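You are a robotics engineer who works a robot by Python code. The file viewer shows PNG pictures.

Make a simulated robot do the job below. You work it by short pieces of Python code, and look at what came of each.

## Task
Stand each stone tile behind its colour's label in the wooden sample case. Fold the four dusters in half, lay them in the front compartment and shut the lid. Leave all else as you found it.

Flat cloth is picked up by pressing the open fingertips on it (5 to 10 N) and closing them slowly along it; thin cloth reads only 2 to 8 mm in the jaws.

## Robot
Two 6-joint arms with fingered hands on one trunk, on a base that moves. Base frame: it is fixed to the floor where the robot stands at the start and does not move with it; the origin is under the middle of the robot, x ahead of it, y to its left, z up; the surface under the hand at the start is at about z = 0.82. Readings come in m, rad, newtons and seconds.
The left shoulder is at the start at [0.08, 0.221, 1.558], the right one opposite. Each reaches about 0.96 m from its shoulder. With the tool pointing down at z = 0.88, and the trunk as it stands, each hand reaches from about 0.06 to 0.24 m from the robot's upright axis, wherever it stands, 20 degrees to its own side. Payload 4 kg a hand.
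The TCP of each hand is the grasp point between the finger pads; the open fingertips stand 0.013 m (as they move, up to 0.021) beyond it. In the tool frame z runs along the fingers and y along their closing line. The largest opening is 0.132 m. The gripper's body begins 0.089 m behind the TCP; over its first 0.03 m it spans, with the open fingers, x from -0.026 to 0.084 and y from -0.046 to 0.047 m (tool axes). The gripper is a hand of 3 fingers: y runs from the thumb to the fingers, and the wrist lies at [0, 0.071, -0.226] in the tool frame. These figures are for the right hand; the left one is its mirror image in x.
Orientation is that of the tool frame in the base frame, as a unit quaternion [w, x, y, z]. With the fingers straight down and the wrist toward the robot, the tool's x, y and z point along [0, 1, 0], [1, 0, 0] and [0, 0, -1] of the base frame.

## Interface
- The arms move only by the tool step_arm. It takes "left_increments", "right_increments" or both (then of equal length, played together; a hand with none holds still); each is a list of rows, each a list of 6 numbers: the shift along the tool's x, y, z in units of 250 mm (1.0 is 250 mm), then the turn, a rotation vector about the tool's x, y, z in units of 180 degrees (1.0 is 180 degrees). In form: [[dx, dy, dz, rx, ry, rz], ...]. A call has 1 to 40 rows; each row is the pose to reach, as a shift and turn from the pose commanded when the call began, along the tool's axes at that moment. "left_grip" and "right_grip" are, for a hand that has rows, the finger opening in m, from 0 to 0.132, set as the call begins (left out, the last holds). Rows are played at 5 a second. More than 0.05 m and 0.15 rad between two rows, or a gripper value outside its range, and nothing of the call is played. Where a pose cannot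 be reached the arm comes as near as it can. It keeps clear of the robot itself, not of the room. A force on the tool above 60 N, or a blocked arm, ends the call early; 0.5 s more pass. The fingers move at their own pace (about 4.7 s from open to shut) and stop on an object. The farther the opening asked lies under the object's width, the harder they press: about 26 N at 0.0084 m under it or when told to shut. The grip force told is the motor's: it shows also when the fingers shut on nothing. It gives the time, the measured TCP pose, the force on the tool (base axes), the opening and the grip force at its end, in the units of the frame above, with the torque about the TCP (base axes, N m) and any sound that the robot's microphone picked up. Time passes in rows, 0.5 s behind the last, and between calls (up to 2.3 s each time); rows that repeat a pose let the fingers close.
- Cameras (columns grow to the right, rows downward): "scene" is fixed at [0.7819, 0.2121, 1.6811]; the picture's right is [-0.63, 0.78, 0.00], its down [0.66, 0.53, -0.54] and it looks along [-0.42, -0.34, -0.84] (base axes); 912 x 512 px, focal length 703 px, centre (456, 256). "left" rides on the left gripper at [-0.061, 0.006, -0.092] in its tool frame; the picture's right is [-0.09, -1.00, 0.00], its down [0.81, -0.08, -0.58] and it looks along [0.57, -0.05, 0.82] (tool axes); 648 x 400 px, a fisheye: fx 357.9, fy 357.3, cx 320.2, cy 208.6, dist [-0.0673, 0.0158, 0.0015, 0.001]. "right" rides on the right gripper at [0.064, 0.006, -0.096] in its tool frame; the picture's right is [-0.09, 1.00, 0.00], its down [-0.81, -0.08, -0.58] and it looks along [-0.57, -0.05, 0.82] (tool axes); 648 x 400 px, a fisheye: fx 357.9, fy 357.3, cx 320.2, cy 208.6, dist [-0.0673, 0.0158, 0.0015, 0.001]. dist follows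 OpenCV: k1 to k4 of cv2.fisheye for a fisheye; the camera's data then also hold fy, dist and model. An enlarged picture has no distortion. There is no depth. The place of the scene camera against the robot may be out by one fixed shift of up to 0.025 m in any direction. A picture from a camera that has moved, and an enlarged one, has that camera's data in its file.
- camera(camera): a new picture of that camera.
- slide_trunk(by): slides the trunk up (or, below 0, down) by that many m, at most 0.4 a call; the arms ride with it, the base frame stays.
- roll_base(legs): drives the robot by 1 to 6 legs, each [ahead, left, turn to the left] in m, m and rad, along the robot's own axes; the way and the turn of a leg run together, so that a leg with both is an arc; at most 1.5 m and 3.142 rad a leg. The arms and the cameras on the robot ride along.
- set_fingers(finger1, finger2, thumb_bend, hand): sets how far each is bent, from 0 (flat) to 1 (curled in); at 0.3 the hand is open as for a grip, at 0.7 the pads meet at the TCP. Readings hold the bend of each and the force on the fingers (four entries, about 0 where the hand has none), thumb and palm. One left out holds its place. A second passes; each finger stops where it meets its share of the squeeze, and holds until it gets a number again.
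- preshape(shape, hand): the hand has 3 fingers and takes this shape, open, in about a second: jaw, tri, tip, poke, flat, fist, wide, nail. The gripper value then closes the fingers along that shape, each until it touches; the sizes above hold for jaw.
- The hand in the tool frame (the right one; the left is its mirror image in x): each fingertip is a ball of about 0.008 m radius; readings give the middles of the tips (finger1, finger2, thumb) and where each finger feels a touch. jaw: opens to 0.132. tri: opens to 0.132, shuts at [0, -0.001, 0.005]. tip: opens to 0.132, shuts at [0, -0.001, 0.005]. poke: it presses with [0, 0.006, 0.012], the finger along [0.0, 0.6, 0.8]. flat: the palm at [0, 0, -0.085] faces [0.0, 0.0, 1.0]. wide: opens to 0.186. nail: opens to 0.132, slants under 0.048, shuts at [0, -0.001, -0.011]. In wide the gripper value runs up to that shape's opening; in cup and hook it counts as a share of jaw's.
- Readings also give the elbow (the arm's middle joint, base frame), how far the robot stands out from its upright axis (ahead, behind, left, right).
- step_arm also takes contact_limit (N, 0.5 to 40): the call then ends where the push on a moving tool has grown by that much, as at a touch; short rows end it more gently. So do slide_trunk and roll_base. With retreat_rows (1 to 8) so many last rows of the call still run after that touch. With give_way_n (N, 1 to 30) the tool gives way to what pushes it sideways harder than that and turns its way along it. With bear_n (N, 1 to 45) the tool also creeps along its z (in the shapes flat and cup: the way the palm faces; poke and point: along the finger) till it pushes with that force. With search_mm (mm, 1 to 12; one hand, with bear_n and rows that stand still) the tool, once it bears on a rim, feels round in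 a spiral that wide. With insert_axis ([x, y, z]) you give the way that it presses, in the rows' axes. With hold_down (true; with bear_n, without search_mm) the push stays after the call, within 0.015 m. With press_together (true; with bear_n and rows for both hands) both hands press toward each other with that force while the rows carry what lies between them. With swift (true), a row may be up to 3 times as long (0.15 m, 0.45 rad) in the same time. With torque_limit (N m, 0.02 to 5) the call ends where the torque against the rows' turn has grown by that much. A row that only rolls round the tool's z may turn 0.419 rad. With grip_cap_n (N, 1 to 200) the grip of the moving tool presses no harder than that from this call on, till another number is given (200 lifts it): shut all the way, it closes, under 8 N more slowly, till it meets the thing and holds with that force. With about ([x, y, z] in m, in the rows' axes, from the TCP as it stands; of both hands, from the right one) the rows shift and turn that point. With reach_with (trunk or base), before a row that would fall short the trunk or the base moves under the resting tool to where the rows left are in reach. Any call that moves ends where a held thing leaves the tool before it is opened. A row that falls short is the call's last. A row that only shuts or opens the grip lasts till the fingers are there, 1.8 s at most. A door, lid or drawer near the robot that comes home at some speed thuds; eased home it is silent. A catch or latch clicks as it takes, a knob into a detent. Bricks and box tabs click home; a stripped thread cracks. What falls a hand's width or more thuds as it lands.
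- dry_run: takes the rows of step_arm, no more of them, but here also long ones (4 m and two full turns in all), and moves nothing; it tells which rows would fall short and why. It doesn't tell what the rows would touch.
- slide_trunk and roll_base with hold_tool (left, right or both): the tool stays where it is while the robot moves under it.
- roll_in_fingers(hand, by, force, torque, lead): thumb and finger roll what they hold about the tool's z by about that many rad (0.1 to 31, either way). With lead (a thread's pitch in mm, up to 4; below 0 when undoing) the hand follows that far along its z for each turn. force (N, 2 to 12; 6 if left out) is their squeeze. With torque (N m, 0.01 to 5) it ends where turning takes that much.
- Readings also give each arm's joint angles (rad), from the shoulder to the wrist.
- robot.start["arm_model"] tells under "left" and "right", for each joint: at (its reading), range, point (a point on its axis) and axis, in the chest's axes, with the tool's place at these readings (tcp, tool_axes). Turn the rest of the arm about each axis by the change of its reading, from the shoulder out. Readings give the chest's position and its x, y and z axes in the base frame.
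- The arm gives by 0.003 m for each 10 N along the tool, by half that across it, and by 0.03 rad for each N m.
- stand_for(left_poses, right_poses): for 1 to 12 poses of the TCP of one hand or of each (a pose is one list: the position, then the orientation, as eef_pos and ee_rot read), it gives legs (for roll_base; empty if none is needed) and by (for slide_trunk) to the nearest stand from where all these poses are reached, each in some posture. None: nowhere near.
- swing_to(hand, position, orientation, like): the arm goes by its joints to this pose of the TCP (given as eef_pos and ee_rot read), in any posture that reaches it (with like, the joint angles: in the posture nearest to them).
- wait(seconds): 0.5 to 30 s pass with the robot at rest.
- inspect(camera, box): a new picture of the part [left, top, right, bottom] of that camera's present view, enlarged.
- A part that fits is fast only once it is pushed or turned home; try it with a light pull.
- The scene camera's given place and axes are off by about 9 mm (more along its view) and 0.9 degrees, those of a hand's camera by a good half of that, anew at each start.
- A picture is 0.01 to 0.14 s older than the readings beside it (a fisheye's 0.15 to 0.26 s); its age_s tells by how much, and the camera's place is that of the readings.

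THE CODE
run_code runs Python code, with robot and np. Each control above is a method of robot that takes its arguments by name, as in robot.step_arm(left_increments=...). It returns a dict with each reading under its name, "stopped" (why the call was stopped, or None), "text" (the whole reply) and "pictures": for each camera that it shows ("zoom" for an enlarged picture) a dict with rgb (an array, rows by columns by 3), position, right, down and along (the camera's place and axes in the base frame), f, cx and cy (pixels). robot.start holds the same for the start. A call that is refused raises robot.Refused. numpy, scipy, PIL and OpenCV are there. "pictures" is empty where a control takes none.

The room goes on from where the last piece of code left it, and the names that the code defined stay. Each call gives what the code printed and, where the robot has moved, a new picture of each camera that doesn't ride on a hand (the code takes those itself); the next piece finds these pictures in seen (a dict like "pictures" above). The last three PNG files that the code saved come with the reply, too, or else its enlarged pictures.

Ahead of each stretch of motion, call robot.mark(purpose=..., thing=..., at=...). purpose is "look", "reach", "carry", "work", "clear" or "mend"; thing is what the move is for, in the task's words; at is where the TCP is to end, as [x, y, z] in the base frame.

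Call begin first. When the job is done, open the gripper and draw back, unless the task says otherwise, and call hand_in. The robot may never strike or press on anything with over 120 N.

Request:
begin()

```text
The code runs in /workdir/runs/start0.
time: 0.0
left_eef_pos: [0.6446, 0.2233, 0.985]
left_ee_rot: [-0.001, 0.707, 0.707, -0.001]
left_force: [0.0, 0.0, 0.0]
left_moment: [0.0, 0.0, 0.0]
left_grip_width: 0.132
left_grip_force: 0.0
left_shape: jaw
left_bend: [0.3, 0.3, 0.3]
left_finger forces: [0.1, 0.0, 0.1, 0.0, 0.1, 0.0]
left_fingertips: [[-0.012, 0.0738, 0.0055], [0.0119, 0.0744, 0.005], [-0.0005, -0.0751, 0.0039]]
left_joint angles: [0.003, 0.904, 0.0, 0.349, -0.003, -1.95, -0.003]
left_elbow: [0.398, 0.222, 1.356]
right_eef_pos: [0.6005, -0.221, 0.9426]
right_ee_rot: [-0.001, 0.707, 0.707, -0.001]
right_force: [0.0, 0.0, 0.0]
right_moment: [0.0, 0.0, 0.0]
right_grip_width: 0.132
right_grip_force: 0.0
right_shape: jaw
right_bend: [0.3, 0.3, 0.3]
right_finger forces: [0.0, 0.1, 0.0, 0.1, 0.0, 0.1]
right_fingertips: [[0.012, 0.0741, 0.005], [-0.013, 0.0739, 0.0049], [-0.0008, -0.0745, 0.004]]
right_joint angles: [0.0, 0.675, 0.0, 0.654, 0.0, -2.025, 0.0]
right_elbow: [0.344, -0.221, 1.289]
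trunk travel left (down, up): [-0.811, 0.029]
robot x, y, heading: [-0.0007, 0.0005, -0.002]
stands out: [0.77, 0.29, 0.29, 0.29]
chest position: [0.0059, -0.0, 1.5582]
chest axes: [[1.0, 0.0, -0.0038], [0.0, 1.0, 0.0], [0.0038, 0.0, 1.0]]
at 0 s; pictures: scene
```

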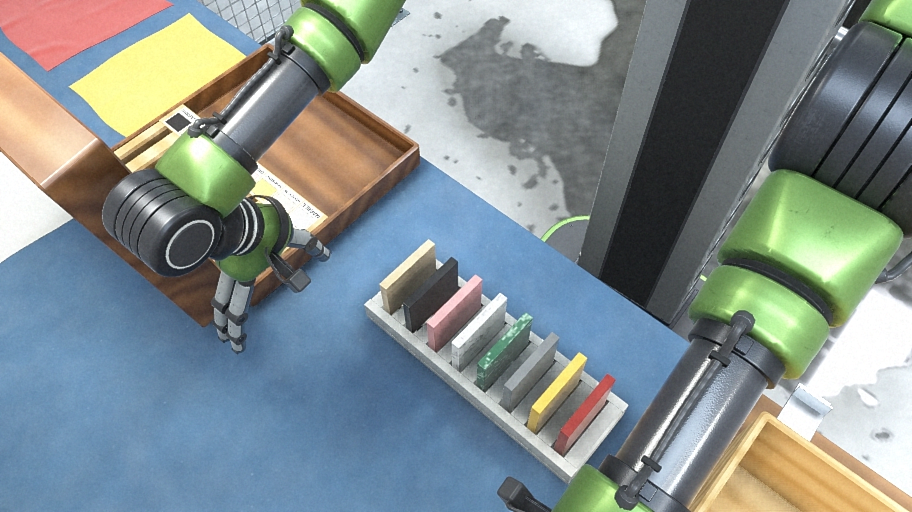

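```python
from PIL import Image
import json
print(robot.start.keys())
print(robot.start['arm_model'])
def save(p,name,scale=1):
    im=Image.fromarray(p['rgb'])
    if scale!=1: im=im.resize((int(im.width*scale),int(im.height*scale)),Image.LANCZOS)
    im.save(name)
P={}
for c in ['scene','left','right']:
    r=robot.camera(camera=c)
    P[c]=r['pictures'][c]
    print(c,{k:v for k,v in P[c].items() if k!='rgb'})
    save(P[c],c+'.png',1.5 if c!='scene' else 1.5)
```

```text
dict_keys(['stopped', 'text', 'time', 'left_eef_pos', 'left_ee_rot', 'left_force', 'left_moment', 'left_grip_width', 'left_grip_force', 'left_shape', 'left_bend', 'left_finger forces', 'left_fingertips', 'left_joint angles', 'left_elbow', 'right_eef_pos', 'right_ee_rot', 'right_force', 'right_moment', 'right_grip_width', 'right_grip_force', 'right_shape', 'right_bend', 'right_finger forces', 'right_fingertips', 'right_joint angles', 'right_elbow', 'trunk travel left (down, up)', 'robot x, y, heading', 'stands out', 'chest position', 'chest axes', 'pictures', 'arm_model'])
{'left': {'at': [0.00384, 0.90408, 0.0, 0.34872, -0.00279, -1.94918, -0.00384], 'range': [[-1.8675, 1.8675], [-1.15192, 2.16421], [0.0, 0.0], [0.03491, 2.56563], [-2.86234, 2.86234], [-2.00713, 2.00713], [-3.00197, 3.00197]], 'point': [[0.0737, 0.2208, 0.104], [0.0741, 0.2208, 0.0004], [0.1628, 0.2212, -0.0688], [0.393, 0.2221, -0.2004], [0.4854, 0.2224, -0.2703], [0.7066, 0.2233, -0.3422], [0.6619, 0.2233, -0.3961]], 'axis': [[-0.0038, 0.0, 1.0], [0.0039, -1.0, 0.0], [0.0, 0.0, 0.0], [0.0039, -1.0, 0.0], [-0.951, -0.0037, 0.309], [0.003, -1.0, -0.0027], [0.6385, -0.0001, 0.7696]], 'slides': [False, False, False, False, False, False, False], 'tcp': [0.6371, 0.2234, -0.5682], 'tool_axes': [[-0.0001, 1.0, 0.0003], [1.0, 0.0001, 0.0055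], [0.0055, 0.0003, -1.0]]}, 'right': {'at': [0.00035, 0.67544, 0.0, 0.65397, -0.00017, -2.02493, 0.0], 'range': [[-1.8675, 1.8675], [-1.15192, 2.16421], [0.0, 0.0], [0.03491, 2.56563], [-2.86234, 2.86234], [-2.00713, 2.00713], [-3.00197, 3.00197]], 'point': [[0.0737, -0.2208, 0.104], [0.0741, -0.2208, 0.0004], [0.1448, -0.2208, -0.0871], [0.3392, -0.2209, -0.2675], [0.4366, -0.2209, -0.3302], [0.6626, -0.221, -0.3849], [0.618, -0.221, -0.4388]], 'axis': [[0.0038, 0.0, -1.0], [-0.0003, -1.0, 0.0], [0.0, 0.0, 0.0], [-0.0003, -1.0, 0.0], [0.9719, -0.0003, -0.2354], [-0.0002, -1.0, 0.0002], [-0.6379, 0.0, -0.7701]], 'slides': [False, False, False, False, False, False, False], 'tcp': [0.5934, -0.221, -0.611], 'tool_axes': [[0.0003, 1.0, -0.0002], [1.0, -0.0002, 0.0064], [0.0064, -0.0002, -1.0]]}}
scene {'position': array([0.7819, 0.2121, 1.6811]), 'right': array([-0.6289,  0.7775,  0.    ]), 'down': array([ 0.6557,  0.5304, -0.5373]), 'along': array([-0.4177, -0.3379, -0.8434]), 'f': 703.4, 'cx': 456.0, 'cy': 256.0, 'age_s': 0.088}
left {'position': array([0.6506, 0.1618, 1.0769]), 'right': array([-0.9958, -0.0914,  0.0023]), 'down': array([-0.0735,  0.8146,  0.5754]), 'along': array([-0.0546,  0.5728, -0.8179]), 'f': 357.9, 'cx': 320.2, 'cy': 208.6, 'fy': 357.3, 'dist': array([-0.0673,  0.0158,  0.0015,  0.001 ]), 'model': 'fisheye', 'age_s': 0.228}
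right {'position': array([ 0.6065, -0.1572,  1.0392]), 'right': array([ 0.9956, -0.0943, -0.0012]), 'down': array([-0.0765, -0.8142,  0.5755]), 'along': array([-0.0552, -0.5729, -0.8178]), 'f': 357.9, 'cx': 320.2, 'cy': 208.6, 'fy': 357.3, 'dist': array([-0.0673,  0.0158,  0.0015,  0.001 ]), 'model': 'fisheye', 'age_s': 0.19}
at 0 s; pictures: scene.png, left.png, right.png
```

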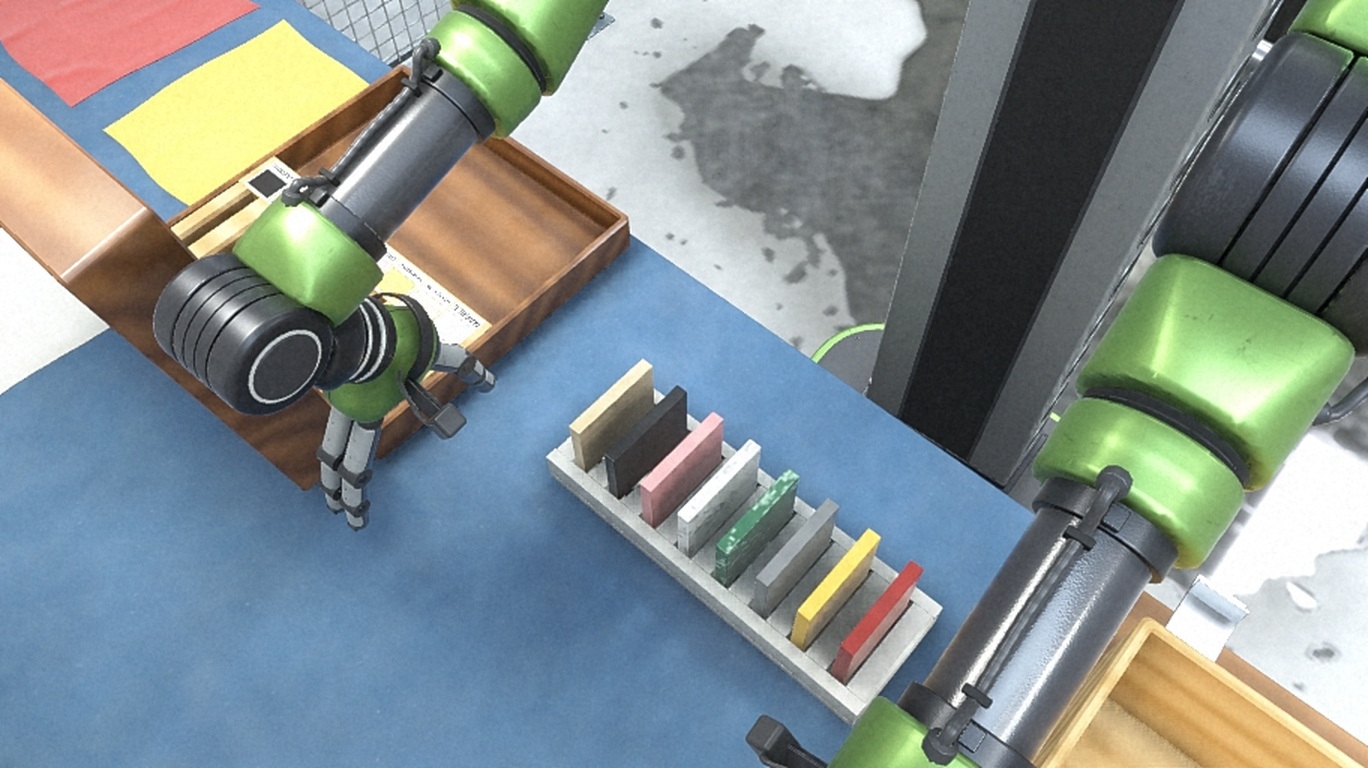

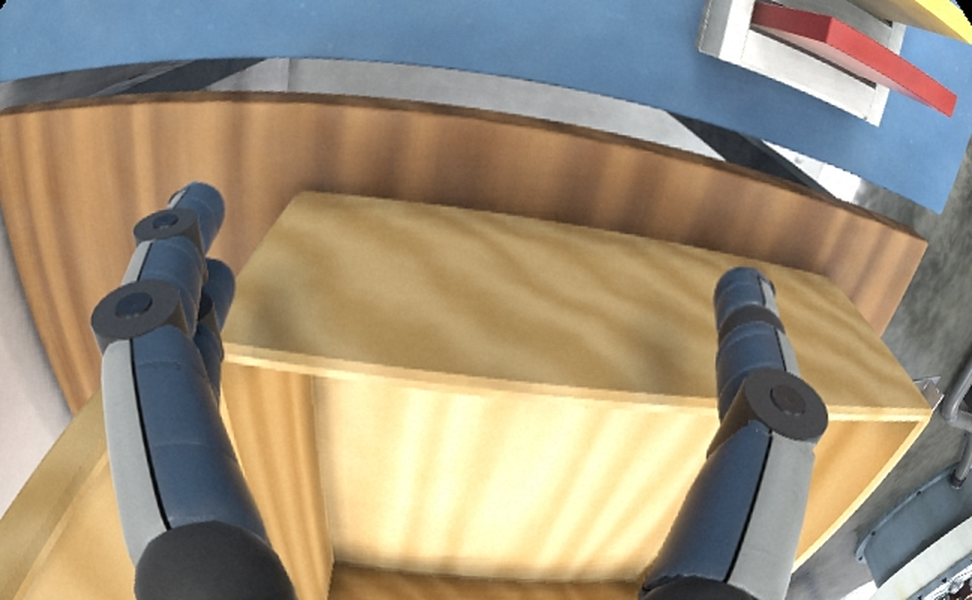

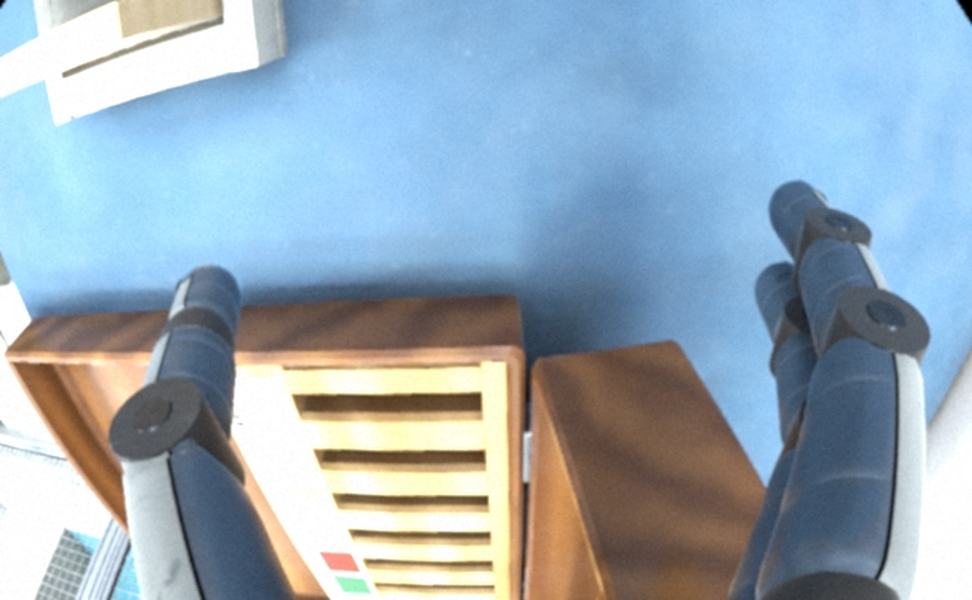

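```python
import cv2
from scipy.spatial.transform import Rotation as Rot
def ray(p,u,v):
    if p.get('model')=='fisheye':
        K=np.array([[p['f'],0,p['cx']],[0,p['fy'],p['cy']],[0,0,1.]])
        xy=cv2.fisheye.undistortPoints(np.array([[[u,v]]],float),K,np.array(p['dist'],float))[0,0]
        x,y=xy
    else:
        x=(u-p['cx'])/p['f']; y=(v-p['cy'])/p.get('fy',p['f'])
    d=np.array(p['along'])+x*np.array(p['right'])+y*np.array(p['down'])
    return np.array(p['position']),d/np.linalg.norm(d)
def hit(p,u,v,z):
    o,d=ray(p,u,v); return o+d*(z-o[2])/d[2]
def proj(p,X):
    X=np.atleast_2d(np.array(X,float))-p['position']
    c=np.stack([X@p['right'],X@p['down'],X@p['along']],1)
    if p.get('model')=='fisheye':
        r=np.hypot(c[:,0],c[:,1]); th=np.arctan2(r,c[:,2]); k=p['dist']
        td=th*(1+k[0]*th**2+k[1]*th**4+k[2]*th**6+k[3]*th**8)
        s=td/np.maximum(r,1e-9)
        return np.stack([p['cx']+p['f']*c[:,0]*s,p['cy']+p['fy']*c[:,1]*s],1)
    return np.stack([p['cx']+p['f']*c[:,0]/c[:,2],p['cy']+p.get('fy',p['f'])*c[:,1]/c[:,2]],1)
def zoom(cam,box,name):
    r=robot.inspect(camera=cam,box=box); p=r['pictures']['zoom']; save(p,name); return p
Z1=zoom('scene',[340,220,660,500],'z1.png')
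Z2=zoom('scene',[90,20,440,340],'z2.png')
Z3=zoom('scene',[0,0,300,200],'z3.png')
for z in (Z1,Z2,Z3): print(z['rgb'].shape,{k:v for k,v in z.items() if k!='rgb'})
S=P['scene']
for n,(u,v) in dict(rack1=(365,305),rack2=(628,406),rack3=(570,478),caseFL=(419,160),caseBL=(205,325),yel1=(70,87),yel2=(190,13),tableedge=(690,340),red1=(48,70),red2=(173,5),tableback=(0,262),tb2=(72,220)).items():
    print(n,hit(S,u,v,0.82).round(3))
```

```text
(512, 912, 3) {'position': array([0.7819, 0.2121, 1.6811]), 'right': array([-0.6289,  0.7775,  0.    ]), 'down': array([ 0.6557,  0.5304, -0.5373]), 'along': array([-0.4177, -0.3379, -0.8434]), 'f': 1286.1, 'cx': 375.5, 'cy': 65.8, 'age_s': 0.088}
(512, 912, 3) {'position': array([0.7819, 0.2121, 1.6811]), 'right': array([-0.6289,  0.7775,  0.    ]), 'down': array([ 0.6557,  0.5304, -0.5373]), 'along': array([-0.4177, -0.3379, -0.8434]), 'f': 1125.4, 'cx': 729.6, 'cy': 377.6, 'age_s': 0.088}
(512, 912, 3) {'position': array([0.7819, 0.2121, 1.6811]), 'right': array([-0.6289,  0.7775,  0.    ]), 'down': array([ 0.6557,  0.5304, -0.5373]), 'along': array([-0.4177, -0.3379, -0.8434]), 'f': 1800.6, 'cx': 1167.4, 'cy': 655.4, 'age_s': 0.088}
rack1 [ 0.498 -0.18   0.82 ]
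rack2 [0.394 0.181 0.82 ]
rack3 [0.516 0.174 0.82 ]
caseFL [ 0.252 -0.292  0.82 ]
caseBL [ 0.658 -0.329  0.82 ]
yel1 [ 0.504 -0.863  0.82 ]
yel2 [ 0.25  -0.855  0.82 ]
tableedge [0.261 0.197 0.82 ]
red1 [ 0.504 -0.929  0.82 ]
red2 [ 0.255 -0.898  0.82 ]
tableback [ 0.777 -0.638  0.82 ]
tb2 [ 0.668 -0.621  0.82 ]
at 0 s; pictures: z1.png, z2.png, z3.png
```

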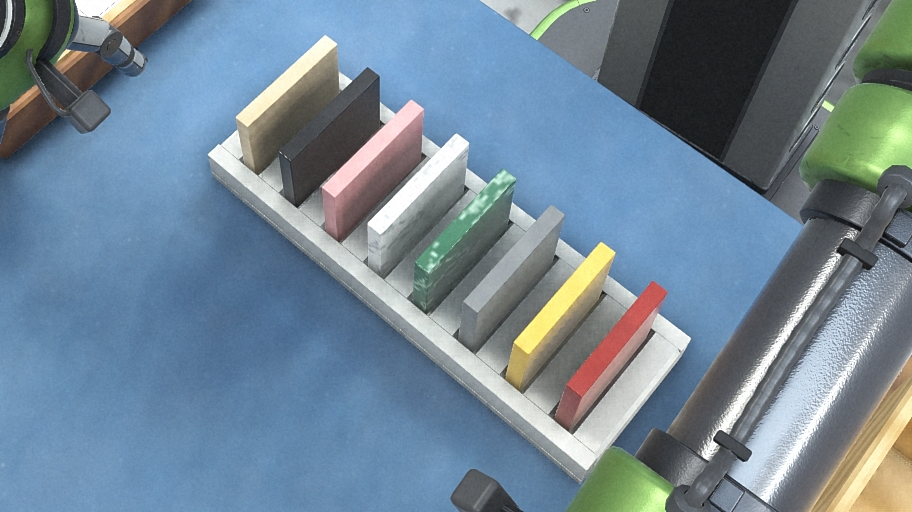

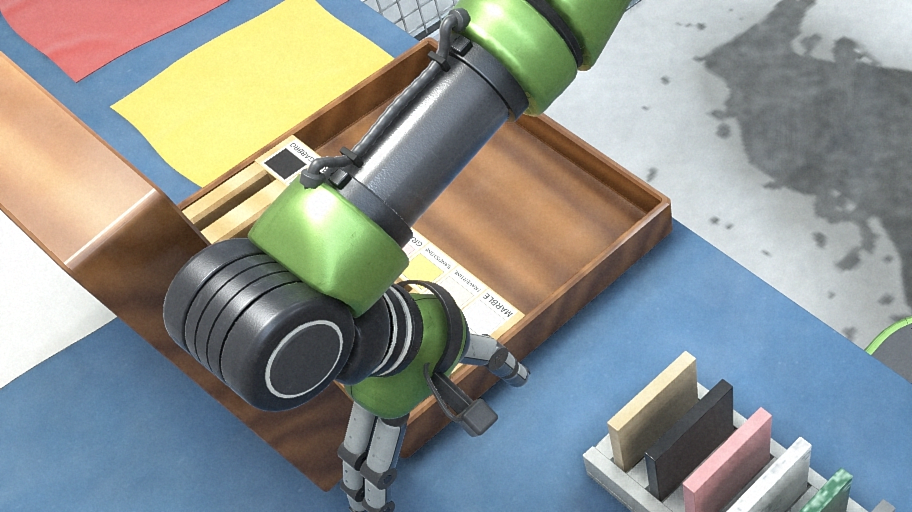

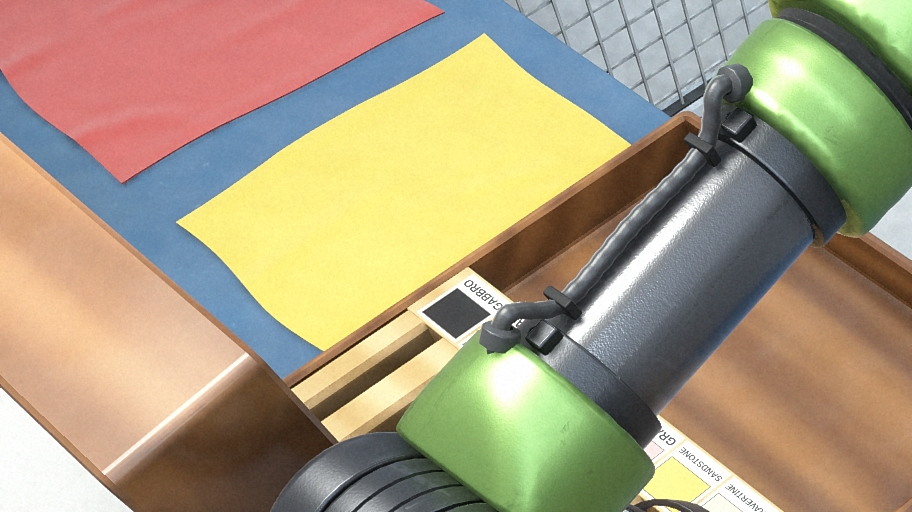

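```python
Z4=zoom('right',[120,200,400,400],'z1.png')
Z5=zoom('right',[0,0,220,120],'z2.png')
Z6=zoom('left',[440,0,648,140],'z3.png')
for z in (Z4,Z5,Z6): print(z['rgb'].shape,{k:v for k,v in z.items() if k!='rgb'})
print(robot.start['text'][:200])
```

```text
(648, 648, 3) {'position': array([ 0.6065, -0.1572,  1.0392]), 'right': array([ 0.9956, -0.0943, -0.0012]), 'down': array([-0.0765, -0.8142,  0.5755]), 'along': array([-0.0552, -0.5729, -0.8178]), 'f': 642.6, 'cx': 481.3, 'cy': 102.2, 'age_s': 0.19}
(648, 648, 3) {'position': array([ 0.6065, -0.1572,  1.0392]), 'right': array([ 0.9956, -0.0943, -0.0012]), 'down': array([-0.0765, -0.8142,  0.5755]), 'along': array([-0.0552, -0.5729, -0.8178]), 'f': 344.3, 'cx': 738.3, 'cy': 738.3, 'age_s': 0.19}
(648, 648, 3) {'position': array([0.6506, 0.1618, 1.0769]), 'right': array([-0.9958, -0.0914,  0.0023]), 'down': array([-0.0735,  0.8146,  0.5754]), 'along': array([-0.0546,  0.5728, -0.8179]), 'f': 334.0, 'cx': -68.3, 'cy': 716.0, 'age_s': 0.228}
time: 0.0
left_eef_pos: [0.6446, 0.2233, 0.985]
left_ee_rot: [-0.001, 0.707, 0.707, -0.001]
left_force: [0.0, 0.0, 0.0]
left_moment: [0.0, 0.0, 0.0]
left_grip_width: 0.132
left_grip_force: 0.0
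left_sh
at 0 s; pictures: z1.png, z2.png, z3.png
```

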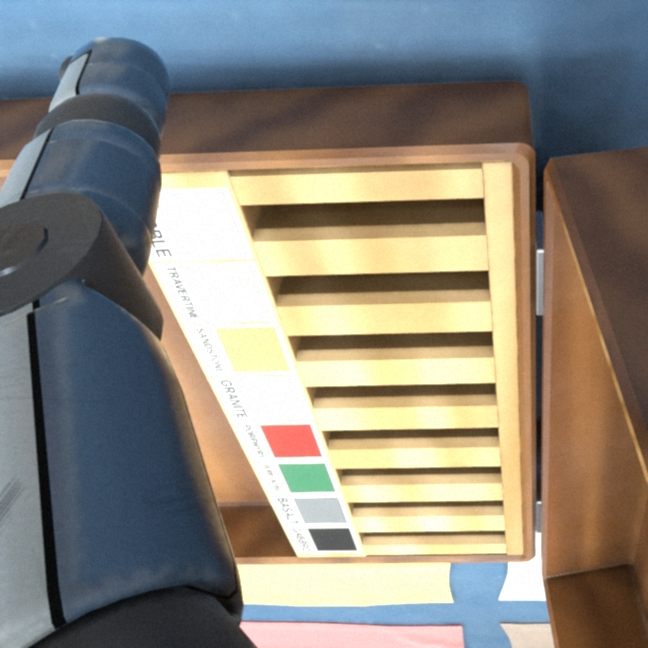

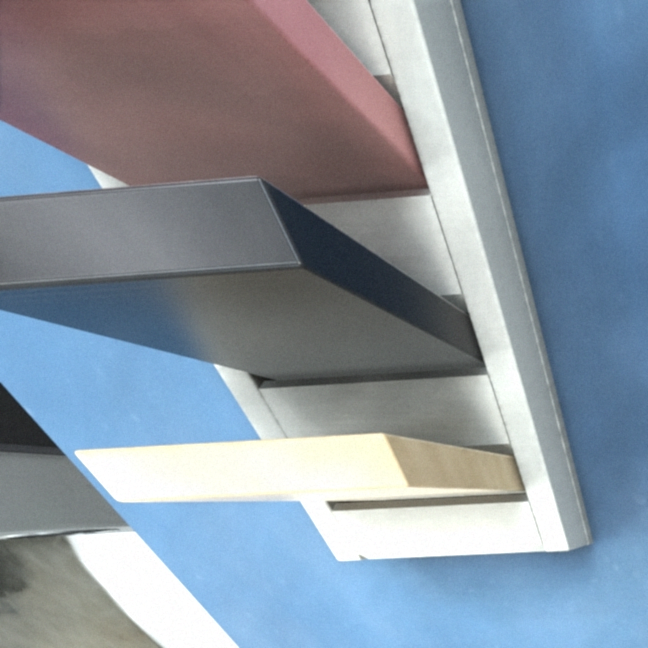

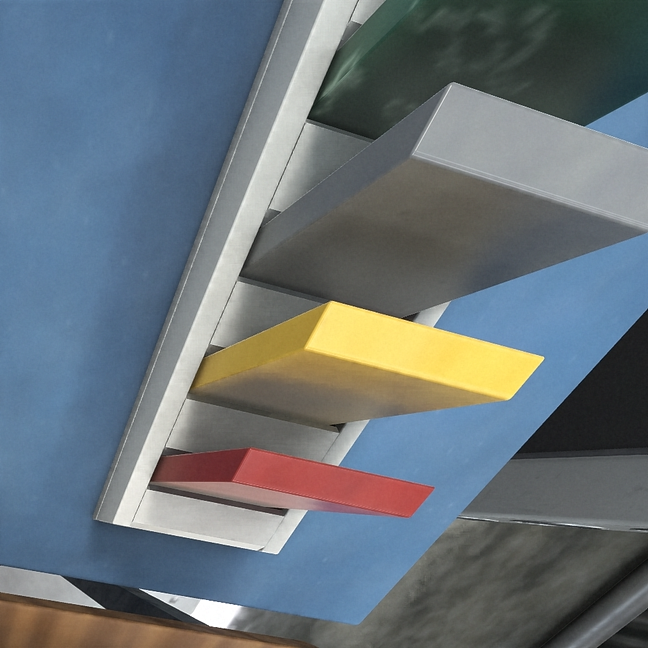

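```python
Za=zoom('scene',[355,232,533,372],'z1.png')
Zb=zoom('scene',[470,310,648,490],'z2.png')
Zc=zoom('scene',[190,200,350,360],'z3.png')
for z in (Za,Zb,Zc): print(z['rgb'].shape,{k:v for k,v in z.items() if k in('f','cx','cy')})
```

```text
(512, 912, 3) {'f': 2572.3, 'cx': 499.9, 'cy': 87.8}
(512, 912, 3) {'f': 2000.7, 'cx': 163.0, 'cy': -153.6}
(512, 912, 3) {'f': 2250.7, 'cx': 1051.2, 'cy': 179.2}
at 0 s; pictures: z1.png, z2.png, z3.png
```

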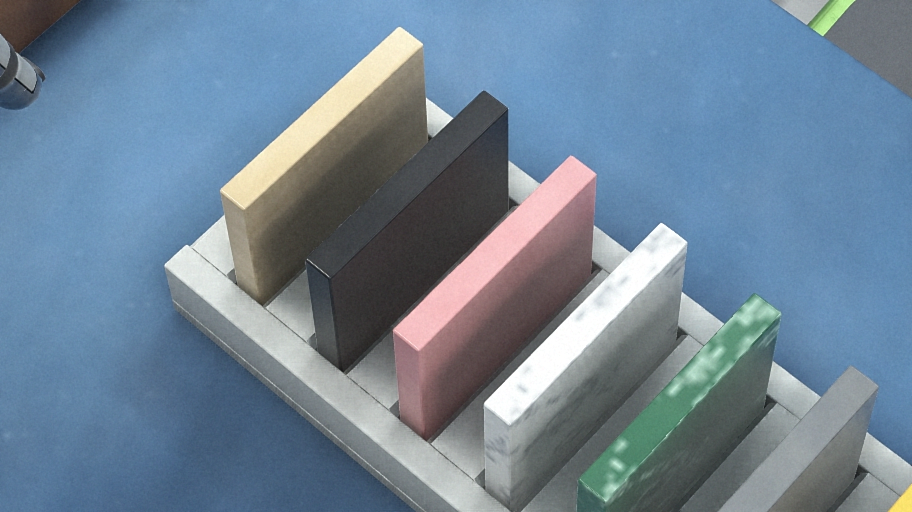

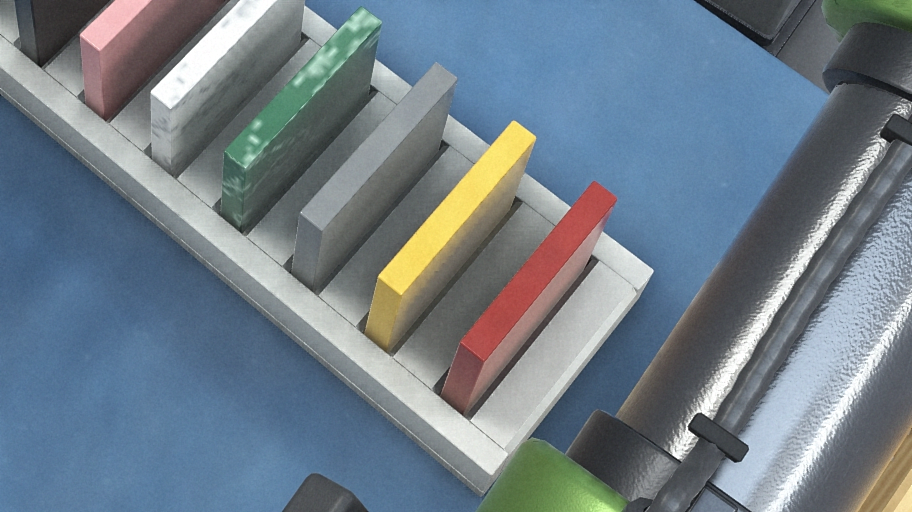

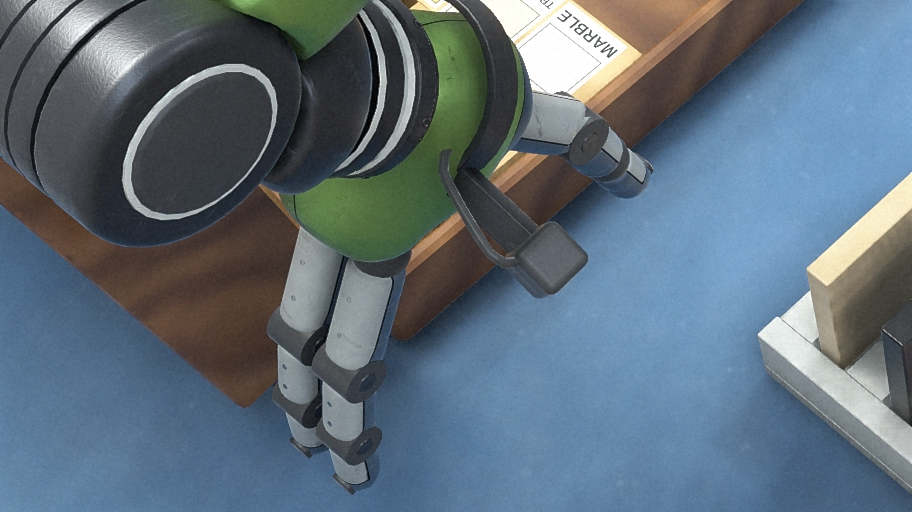

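```python
def tri(obs):
    A=np.zeros((3,3));b=np.zeros(3);R=[]
    for p,u,v in obs:
        o,d=ray(p,u,v);M=np.eye(3)-np.outer(d,d);A+=M;b+=M@o;R.append((o,M))
    X=np.linalg.solve(A,b)
    return X,[round(float(np.linalg.norm(M@(X-o)))*1000,1) for o,M in R]
C={
'be+-':[(Za,221,190),(Z5,408,487)],'be++':[(Za,243,209),(Z5,383,434)],'be-+':[(Za,423,44),(Z5,76,451)],'be--':[(Za,400,27),(Z5,120,502)],
'bl+-':[(Za,306,261),(Z5,301,265)],'bl++':[(Za,329,279),(Z5,262,178)],
'rackt':[(Za,165,266),(Z5,568,549)],'rackb':[(Za,173,309),(Z5,592,543)],
're+-':[(Zb,461,343),(Z6,249,448)],'re++':[(Zb,483,362),(Z6,234,481)],'re-+':[(Zb,617,197),(Z6,411,517)],'re--':[(Zb,594,181),(Z6,434,487)],
'ye+-':[(Zb,378,278),(Z6,330,301)],'ye++':[(Zb,400,295),(Z6,304,349)],'ye-+':[(Zb,536,137),(Z6,509,400)],'ye--':[(Zb,514,121),(Z6,544,357)],
'gr+-':[(Zb,299,212),(Z6,452,82)],'gr++':[(Zb,320,228),(Z6,412,155)],
'rack2b':[(Zb,481,496),(Z6,94,519)],'rack3t':[(Zb,654,271),(Z6,279,554)],
}
for k,o in C.items():
    X,e=tri(o);print(k,X.round(4),e)
st=robot.start
def Rq(q): return Rot.from_quat([q[1],q[2],q[3],q[0]]).as_matrix()
for h in ['left','right']:
    R=Rq(st[h+'_ee_rot']);T=np.array(st[h+'_fingertips'])@R.T+st[h+'_eef_pos']
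    print(h,T.round(4)); print(proj(P[h],T)*1.5, proj(Zc,T))
print(proj(Zc,P['right']['position']),proj(Zb,P['left']['position']))
```

```text
be+- [ 0.4939 -0.1468  0.9   ] [4.7, 4.7]
be++ [ 0.4966 -0.1341  0.9032] [5.2, 5.2]
be-+ [ 0.4026 -0.1293  0.9039] [3.7, 3.7]
be-- [ 0.401  -0.1417  0.9027] [3.0, 3.0]
bl+- [ 0.4996 -0.1029  0.9058] [5.3, 5.3]
bl++ [ 0.5012 -0.0915  0.9073] [5.9, 5.9]
rackt [ 0.5078 -0.1733  0.8319] [5.9, 5.9]
rackb [ 0.5096 -0.1731  0.8008] [5.9, 5.9]
re+- [0.4874 0.1342 0.8556] [1.5, 1.5]
re++ [0.4896 0.1474 0.8595] [0.4, 0.4]
re-+ [0.3986 0.1536 0.8744] [0.5, 0.5]
re-- [0.3982 0.1413 0.8737] [0.2, 0.2]
ye+- [0.4928 0.0906 0.8694] [3.6, 3.6]
ye++ [0.4905 0.1021 0.8646] [2.7, 2.7]
ye-+ [0.3977 0.1099 0.8756] [0.9, 0.9]
ye-- [0.3978 0.0975 0.8762] [1.7, 1.7]
gr+- [0.4948 0.0487 0.8787] [4.4, 4.4]
gr++ [0.4929 0.0593 0.8744] [3.9, 3.9]
rack2b [0.4949 0.1745 0.7172] [2.7, 2.7]
rack3t [0.3842 0.1815 0.8007] [1.2, 1.2]
left [[0.7184 0.2113 0.9793]
 [0.719  0.2352 0.9798]
 [0.5695 0.2228 0.9813]]
[[166.15113497 222.50730109]
 [181.79258532 308.48314716]
 [779.004723   315.48995408]] [[1194.24773466 1397.8837121 ]
 [1263.47052616 1462.60324457]
 [1524.14501788  987.05928474]]
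right [[ 0.6746 -0.209   0.9374]
 [ 0.6744 -0.234   0.9375]
 [ 0.526  -0.2218  0.9388]]
[[785.97779498 222.24527103]
 [767.81864121 308.31877985]
 [196.04524206 316.67020566]] [[332.85501835 471.82112282]
 [287.40313058 432.03999085]
 [599.77109262 181.47894063]]
[[512.9842914 282.7097138]] [[312.56944819 575.43344512]]
at 0 s; pictures: none, as the robot has not moved
```

```python
def zoomq(cam,box):
    r=robot.inspect(camera=cam,box=[int(b) for b in box]); return r['pictures']['zoom']
def montage(ims,name,cols=None):
    ims=[i['rgb'] if isinstance(i,dict) else i for i in ims]
    cols=cols or len(ims); h=max(i.shape[0] for i in ims); w=max(i.shape[1] for i in ims)
    rows=(len(ims)+cols-1)//cols
    M=np.zeros((rows*h,cols*w,3),np.uint8)
    for k,i in enumerate(ims): M[(k//cols)*h:(k//cols)*h+i.shape[0],(k%cols)*w:(k%cols)*w+i.shape[1]]=i
    Image.fromarray(M).save(name)
FR1=zoomq('right',[470,105,590,225]);FR2=zoomq('right',[85,150,195,260])
FL1=zoomq('left',[75,105,195,225]);FL2=zoomq('left',[445,150,555,260])
def drawtips(p,h,r):
    im=p['rgb'].copy()
    R=Rq(r[h+'_ee_rot']);T=np.array(r[h+'_fingertips'])@R.T+r[h+'_eef_pos']
    for t in T:
        d=t-p['position'];d/=np.linalg.norm(d);a=np.cross(d,[0,0,1.]);a/=np.linalg.norm(a);b=np.cross(d,a)
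        pts=proj(p,[t+0.008*(a*np.cos(q)+b*np.sin(q)) for q in np.linspace(0,6.3,40)])
        if np.abs(pts).max()<5000: cv2.polylines(im,[pts.round().astype(np.int32)],False,(255,0,0),1)
    return im
montage([drawtips(FR1,'right',st),drawtips(FR2,'right',st)],'z1.png')
montage([drawtips(FL1,'left',st),drawtips(FL2,'left',st)],'z2.png')
Image.fromarray(drawtips(Zc,'right',st)).save('z3.png')
```

```text
at 0 s; pictures: z1.png, z2.png, z3.png
```

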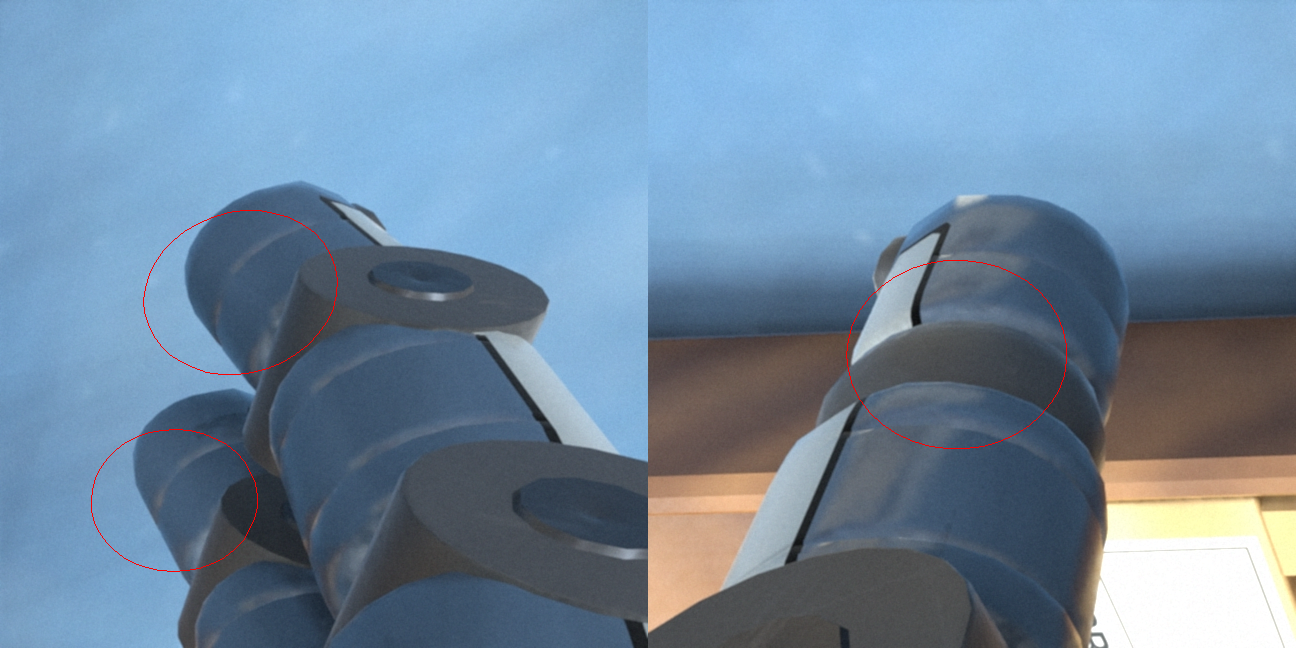

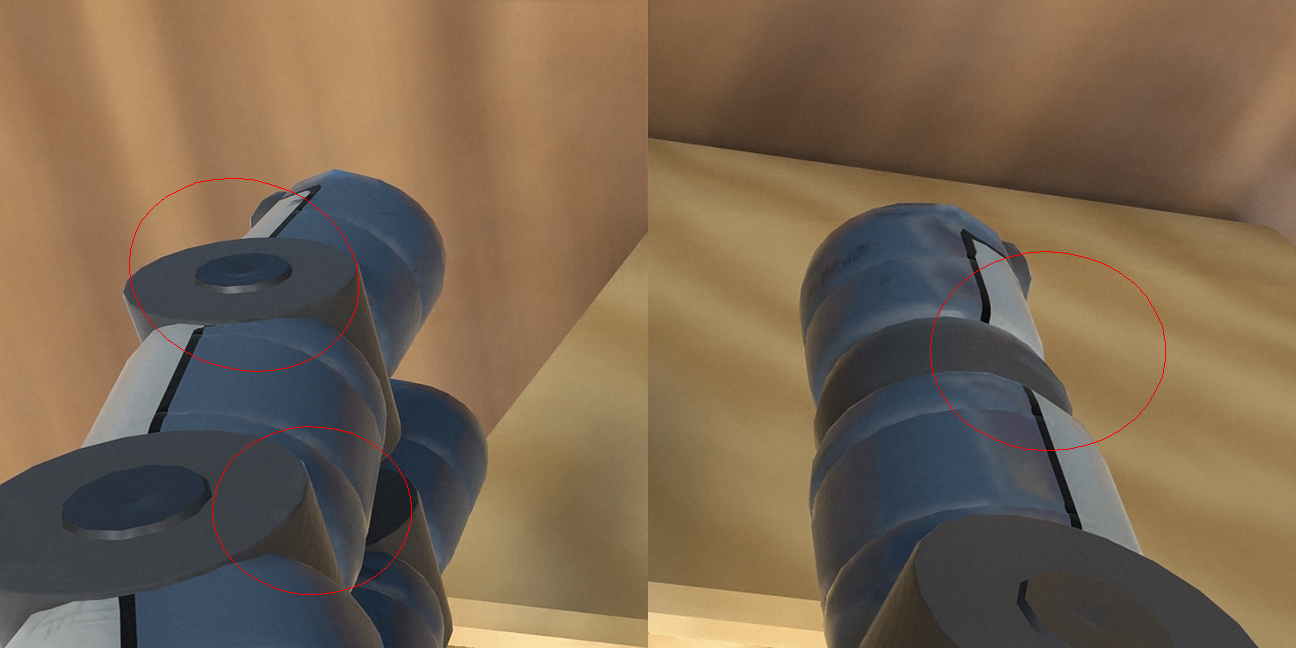

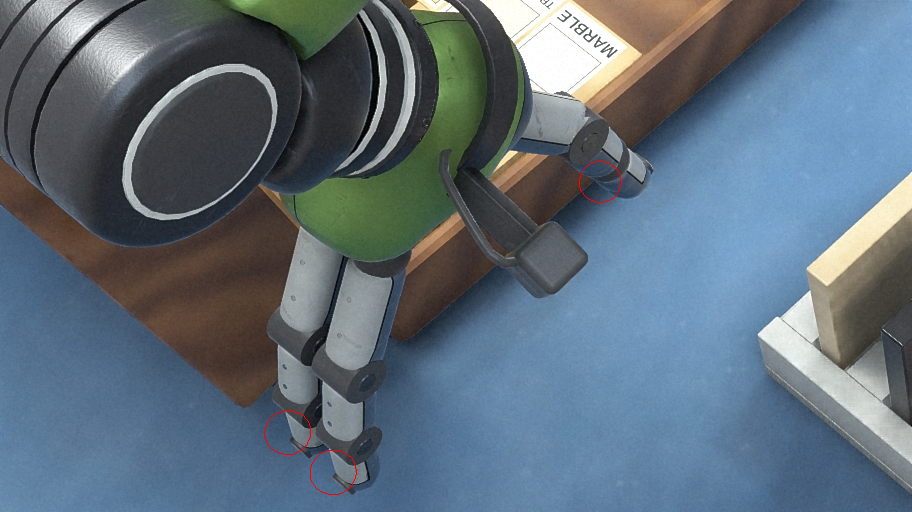

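```python
from scipy.optimize import least_squares
COR={'scene':np.zeros(6),'left':np.zeros(6),'right':np.zeros(6)}
def fix(p,cam,c=None):
    c=COR[cam] if c is None else c
    A=np.stack([p['right'],p['down'],p['along']],1).astype(float)
    U,_,Vt=np.linalg.svd(A);A=U@Vt
    B=A@Rot.from_rotvec(c[3:]).as_matrix()
    q=dict(p);q['position']=np.array(p['position'])+A@c[:3];q['right'],q['down'],q['along']=B[:,0],B[:,1],B[:,2];q['cam']=cam
    return q
def camdir(p,u,v):
    q=dict(p);q['right'],q['down'],q['along']=np.eye(3);return ray(q,u,v)[1]
OBS=[]  # (cam,pic,name,u,v,sigma_rad)
SIL=[]  # (cam,pic,centre,u,v)
KNOWN={}
def addobs(cam,p,d,px=1.5):
    for n,(u,v) in d.items(): OBS.append((cam,p,n,camdir(p,u,v),max(px/p['f'],0.0006 if cam=='scene' else 0.002)))
def tipsW(r,h):
    return np.array(r[h+'_fingertips'])@Rq(r[h+'_ee_rot']).T+r[h+'_eef_pos']
nom={'right':np.array([[0.012,0.074,0.005],[-0.012,0.074,0.005],[0,-0.075,0.004]])}
nom['left']=nom['right']*[-1,1,1]
TW={h:nom[h]@Rq(st[h+'_ee_rot']).T+st[h+'_eef_pos'] for h in nom}
for cam,p,i,pts in [('right',FR1,0,[(186,270),(195,235),(215,212),(250,190),(298,181),(325,190)]),('right',FR1,1,[(134,460),(142,432),(165,408),(200,392),(235,389)]),
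  ('right',FR2,2,[(480,300),(472,260),(447,225),(412,205),(372,195),(312,196),(277,212)]),
  ('left',FL1,0,[(445,255),(438,225),(415,198),(380,178),(335,170),(305,181)]),('left',FL1,1,[(487,450),(480,420),(460,400),(425,384),(395,380)]),
  ('left',FL2,2,[(152,295),(160,260),(182,230),(217,210),(252,203),(307,205),(342,225)])]:
    for u,v in pts: SIL.append((cam,p,TW[cam][i],camdir(p,u,v)))
KNOWN['rf1']=TW['right'][0];KNOWN['rf2']=TW['right'][1];KNOWN['rth']=TW['right'][2]
addobs('scene',Zc,{'rf1':(357,469),'rf2':(311,430),'rth':(630,177)},px=3)
addobs('scene',Za,{'be+-':(221,190),'be++':(243,209),'be-+':(423,44),'be--':(400,27),'bl+-':(306,261),'bl++':(329,279),'bl-+':(508,108),'bl--':(485,91),
 'pi+-':(392,331),'pi++':(415,350),'pi-+':(596,174),'pi--':(573,156),'wh+-':(484,405),'wh++':(508,425),'wh-+':(687,242),'wh--':(663,223),
 'gn+-':(578,481),'gn++':(605,503),'gn-+':(781,314),'gn--':(755,293),'rackt':(165,266),'rackb':(173,309)})
addobs('scene',Zb,{'re+-':(461,343),'re++':(483,362),'re-+':(617,197),'re--':(594,181),'ye+-':(378,278),'ye++':(400,295),'ye-+':(536,137),'ye--':(514,121),
 'gr+-':(299,212),'gr++':(320,228),'gr-+':(457,79),'gr--':(436,63),'rack2b':(481,496),'rack3t':(654,271)})
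addobs('right',Z5,{'be+-':(408,487),'be++':(383,434),'be-+':(76,451),'be--':(120,502),'bl+-':(301,265),'bl++':(262,178),'rackt':(568,549),'rackb':(592,543)})
addobs('left',Z6,{'re+-':(249,448),'re++':(234,481),'re-+':(411,517),'re--':(434,487),'ye+-':(330,301),'ye++':(304,349),'ye-+':(509,400),'ye--':(544,357),'gr+-':(452,82),'gr++':(412,155),'rack2b':(94,519),'rack3t':(279,554)})
TILES=['be','bl','pi','wh','gn','gr','ye','re']
PLANES={'tiletop':[t+s for t in TILES for s in ('++','+-','-+','--')],'table':['rackb','rack2b'],'racktop':['rackt','rack3t']}
PZ={'tiletop':0.89,'table':0.82,'racktop':0.84}
PZPRIOR={'table':(0.82,0.01)}
PTS={}
def BA(verbose=True):
    names=sorted({o[2] for o in OBS}-set(KNOWN)); pl=list(PLANES); cams=['scene','left','right']
    for n in names:
        if n not in PTS:
            z=[PZ[k] for k in pl if n in PLANES[k]]; z=z[0] if z else 0.85
            o=[o for o in OBS if o[2]==n][0]; q=fix(o[1],o[0]); d=np.stack([q['right'],q['down'],q['along']],1)@o[3]
            PTS[n]=q['position']+d*(z-q['position'][2])/d[2]
    x0=np.concatenate([COR[c] for c in cams]+[[PZ[k] for k in pl]]+[PTS[n] for n in names])
    idx={n:i for i,n in enumerate(names)}
    def base(p):
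        A=np.stack([p['right'],p['down'],p['along']],1).astype(float);U,_,Vt=np.linalg.svd(A);return U@Vt
    oA=np.array([base(o[1]) for o in OBS]);oP=np.array([o[1]['position'] for o in OBS]);oc=np.array([cams.index(o[0]) for o in OBS]);od=np.array([o[3] for o in OBS]);os_=np.array([o[4] for o in OBS])
    sA=np.array([base(o[1]) for o in SIL]);sP=np.array([o[1]['position'] for o in SIL]);sc=np.array([cams.index(o[0]) for o in SIL]);sd=np.array([o[3] for o in SIL]);sC=np.array([o[2] for o in SIL])
    kn=list(KNOWN);oi=np.array([idx[o[2]] if o[2] in idx else len(names)+kn.index(o[2]) for o in OBS]);KP=np.array([KNOWN[k] for k in kn])
    def res(x,full=False):
        c=x[:18].reshape(3,6);Rc=Rot.from_rotvec(c[:,3:]).as_matrix();pz=x[18:18+len(pl)];X=np.vstack([x[18+len(pl):].reshape(-1,3),KP])
        v=np.einsum('nji,nj->ni',oA,X[oi]-oP)-c[oc,:3];v=np.einsum('nji,nj->ni',Rc[oc],v);dist=np.linalg.norm(v,axis=1)
        e=(v/dist[:,None]-od)
        w=np.einsum('nji,nj->ni',sA,sC-sP)-c[sc,:3];w=np.einsum('nji,nj->ni',Rc[sc],w)
        es=np.linalg.norm(np.cross(w,sd),axis=1)-0.0082
        if full: return e*dist[:,None],es
        sig=np.hypot(os_,0.0004/dist)
        r=[(e/sig[:,None]).ravel(),es/0.0008]
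        r.append(c[0]/[.018,.018,.02,.016,.016,.016]);r.append((c[1:]/[.005,.005,.01,.009,.009,.009]).ravel())
        for k,z in zip(pl,pz):
            r.append(np.array([(X[idx[n]][2]-z)/0.0006 for n in PLANES[k] if n in idx]))
            if k in PZPRIOR: r.append([(z-PZPRIOR[k][0])/PZPRIOR[k][1]])
        return np.concatenate(r)
    s=least_squares(res,x0,loss='soft_l1',f_scale=2,x_scale=0.01)
    x=s.x
    for i,c in enumerate(cams): COR[c]=x[6*i:6*i+6]
    for i,k in enumerate(pl): PZ[k]=x[18+i]
    for n in names: PTS[n]=x[18+len(pl):].reshape(-1,3)[idx[n]]
    e,es=res(x,True);en=np.linalg.norm(e,axis=1)*1000
    if verbose:
        for c in cams: print(c,(COR[c][:3]*1000).round(1),np.degrees(COR[c][3:]).round(2))
        print({k:round(v,4) for k,v in PZ.items()},'rms mm',en.mean().round(2),'sil',(np.abs(es).mean()*1000).round(2))
        print('worst',[(OBS[i][0],OBS[i][2],round(en[i],1)) for i in np.argsort(-en)[:6]])
BA()
def tileinfo():
    for t in TILES:
        q=np.array([PTS[t+s] for s in ('++','+-','-+','--')]);c=q.mean(0);a=(q[0]+q[1]-q[2]-q[3])/2;b=(q[0]+q[2]-q[1]-q[3])/2
        print(t,c.round(4),'L',np.linalg.norm(a).round(4),'T',np.linalg.norm(b).round(4),'yaw',np.degrees(np.arctan2(a[1],a[0])).round(1))
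tileinfo()
```

```text
scene [-11.2   7.6   3.3] [0.39 0.08 0.08]
left [  0.8   5.7 -17.7] [-0.09  0.22  0.05]
right [-4.9  3.8 -0.8] [-0.13 -0.02 -0.65]
{'tiletop': np.float64(0.9168), 'table': np.float64(0.8181), 'racktop': np.float64(0.8518)} rms mm 0.22 sil 0.29
worst [('scene', 'rth', np.float64(1.7)), ('left', 're+-', np.float64(0.9)), ('scene', 'rf2', np.float64(0.7)), ('left', 'ye-+', np.float64(0.6)), ('left', 're-+', np.float64(0.6)), ('left', 'ye+-', np.float64(0.5))]
be [ 0.4585 -0.1412  0.9168] L 0.0903 T 0.0114 yaw -2.7
bl [ 0.4606 -0.1006  0.9168] L 0.0905 T 0.0108 yaw -2.6
pi [ 0.4627 -0.0607  0.9168] L 0.091 T 0.0105 yaw -3.1
wh [ 0.4645 -0.0202  0.9168] L 0.091 T 0.0107 yaw -2.8
gn [0.4667 0.0202 0.9168] L 0.0906 T 0.0114 yaw -2.7
gr [0.4684 0.0601 0.9168] L 0.0897 T 0.011 yaw -3.2
ye [0.4706 0.1008 0.9168] L 0.0908 T 0.0111 yaw -2.9
re [0.4724 0.141  0.9168] L 0.0906 T 0.0111 yaw -2.7
at 0 s; pictures: none, as the robot has not moved
```

```python
AM=robot.start['arm_model']
def FK(h,q,chest=None,allp=False):
    m=AM[h];R=np.eye(3);t=np.zeros(3);pts=[]
    for i in range(7):
        a=np.array(m['axis'][i]);p=np.array(m['point'][i]);pts.append(R@p+t)
        if np.linalg.norm(a)<.5: continue
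        Ri=Rot.from_rotvec(a/np.linalg.norm(a)*(q[i]-m['at'][i])).as_matrix()
        t=R@(p-Ri@p)+t;R=R@Ri
    cp,cA=chest if chest is not None else (np.array(st['chest position']),np.array(st['chest axes']).T)
    pos=cA@(R@np.array(m['tcp'])+t)+cp;Rt=cA@R@np.array(m['tool_axes']).T
    if allp: return pos,Rt,[cA@p+cp for p in pts]
    return pos,Rt
def IK(h,pos,R,q0,chest=None):
    m=AM[h];ii=[0,1,3,4,5,6];lo=np.array(m['range'])[ii,0]-.02;hi=np.array(m['range'])[ii,1]+.02
    def f(x):
        q=np.zeros(7);q[ii]=x;p,Rt=FK(h,q,chest);return np.r_[p-pos,0.2*Rot.from_matrix(Rt@R.T).as_rotvec()]
    s=least_squares(f,np.clip(np.array(q0)[ii],lo+1e-3,hi-1e-3),bounds=(lo,hi));q=np.zeros(7);q[ii]=s.x
    return q,np.linalg.norm(s.fun)
R0=np.array([[0,1,0],[1,0,0],[0,0,-1.]]).T
def Ry(deg): return Rot.from_euler('z',deg,degrees=True).as_matrix()@R0
for h in ['left','right']: print(FK(h,st[h+'_joint angles'])[0],st[h+'_eef_pos'])
q=st['right_joint angles']
for n,p,y in [('be',(0.4585,-0.141,0.91),87),('re',(0.472,0.141,0.91),87),('re up',(0.472,0.141,1.02),87),('s0',(0.53,-0.33,0.91),87),('s7',(0.52,-0.6,0.91),87),('s7 up',(0.52,-0.6,1.02),87)]:
    q1,e=IK('right',np.array(p),Ry(y),[0,.6,0,.8,1,-1.5,1]);q2,e2=IK('right',np.array(p),Ry(y),[0,.6,0,.8,-1,-1.5,-1]);print(n,q1.round(2),round(e,4),q2.round(2),round(e2,4))
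# case, first look
Z4f=fix(Z4,'right');Z2f=fix(Z2,'scene');Z3f=fix(Z3,'scene');Zcf=fix(Zc,'scene')
print('gabbro',tri([(Z4f,334,540),(Z3f,457,313)]))
print('sand',tri([(Z4f,252,350),(Z3f,680,485)]))
print('BL bottom',tri([(Z4f,524,83),(Zcf,407,342)]))
print('lid corner',tri([(fix(P['right'],'right'),672/1.5,342/1.5),(Zcf,247,408)]))
for n,(p,u,v,z) in dict(FLb=(Z2f,671,236,.818),FLt=(Z2f,669,199,.88),FRt=(Z3f,687,111,.88),y1=(Z3f,177,221,.82),y2=(Z3f,485,33,.82),r1=(Z3f,122,182,.82),r2=(Z3f,443,12,.82)).items(): print(n,hit(p,u,v,z).round(4))
for z in (0.85,0.86,0.87,0.88,0.89): print(z,hit(Z2f,669,199,z).round(4))
```

```text
[0.64071519 0.22305444 0.98766003] [0.6446, 0.2233, 0.985]
[ 0.59670283 -0.22077895  0.94473016] [0.6005, -0.221, 0.9426]
be [-0.37  0.09  0.    1.44 -0.65 -1.81 -1.21] 0.0 [-0.37  0.09  0.    1.44 -0.65 -1.81 -1.21] 0.0
re [-0.83  0.84  0.    0.21 -0.42 -1.62 -0.59] 0.0011 [-0.83  0.84  0.    0.21 -0.42 -1.62 -0.59] 0.0011
re up [-0.82  0.64  0.    0.9  -0.49 -2.03 -0.84] 0.0229 [-0.82  0.64  0.    0.9  -0.49 -2.03 -0.84] 0.0229
s0 [ 0.08  0.22  0.    1.28 -0.7  -1.49 -1.55] 0.0 [ 0.08  0.22  0.    1.28 -0.7  -1.49 -1.55] 0.0
s7 [ 0.61  0.51  0.    0.84 -0.68 -1.04 -1.86] 0.0 [ 0.61  0.51  0.    0.84 -0.68 -1.04 -1.86] 0.0
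s7 up [ 0.61  0.45  0.    1.26 -0.6  -1.34 -2.1 ] 0.0 [ 0.61  0.45  0.    1.26 -0.6  -1.34 -2.1 ] 0.0
gabbro (array([ 0.46705275, -0.60857839,  0.87153578]), [1.3, 1.3])
sand (array([ 0.47329218, -0.40677366,  0.87102315]), [2.0, 2.0])
BL bottom (array([ 0.60469215, -0.29641791,  0.83452192]), [1.0, 1.0])
lid corner (array([ 0.67248177, -0.30523828,  0.86525477]), [0.8, 0.8])
FLb [ 0.2679 -0.29    0.818 ]
FLt [ 0.2728 -0.2847  0.88  ]
FRt [ 0.2596 -0.6253  0.88  ]
y1 [ 0.5085 -0.873   0.82  ]
y2 [ 0.2538 -0.8646  0.82  ]
r1 [ 0.5098 -0.9343  0.82  ]
r2 [ 0.2578 -0.9072  0.82  ]
0.85 [ 0.2532 -0.3033  0.85  ]
0.86 [ 0.2598 -0.2971  0.86  ]
0.87 [ 0.2663 -0.2909  0.87  ]
0.88 [ 0.2728 -0.2847  0.88  ]
0.89 [ 0.2794 -0.2785  0.89  ]
at 0 s; pictures: none, as the robot has not moved
```

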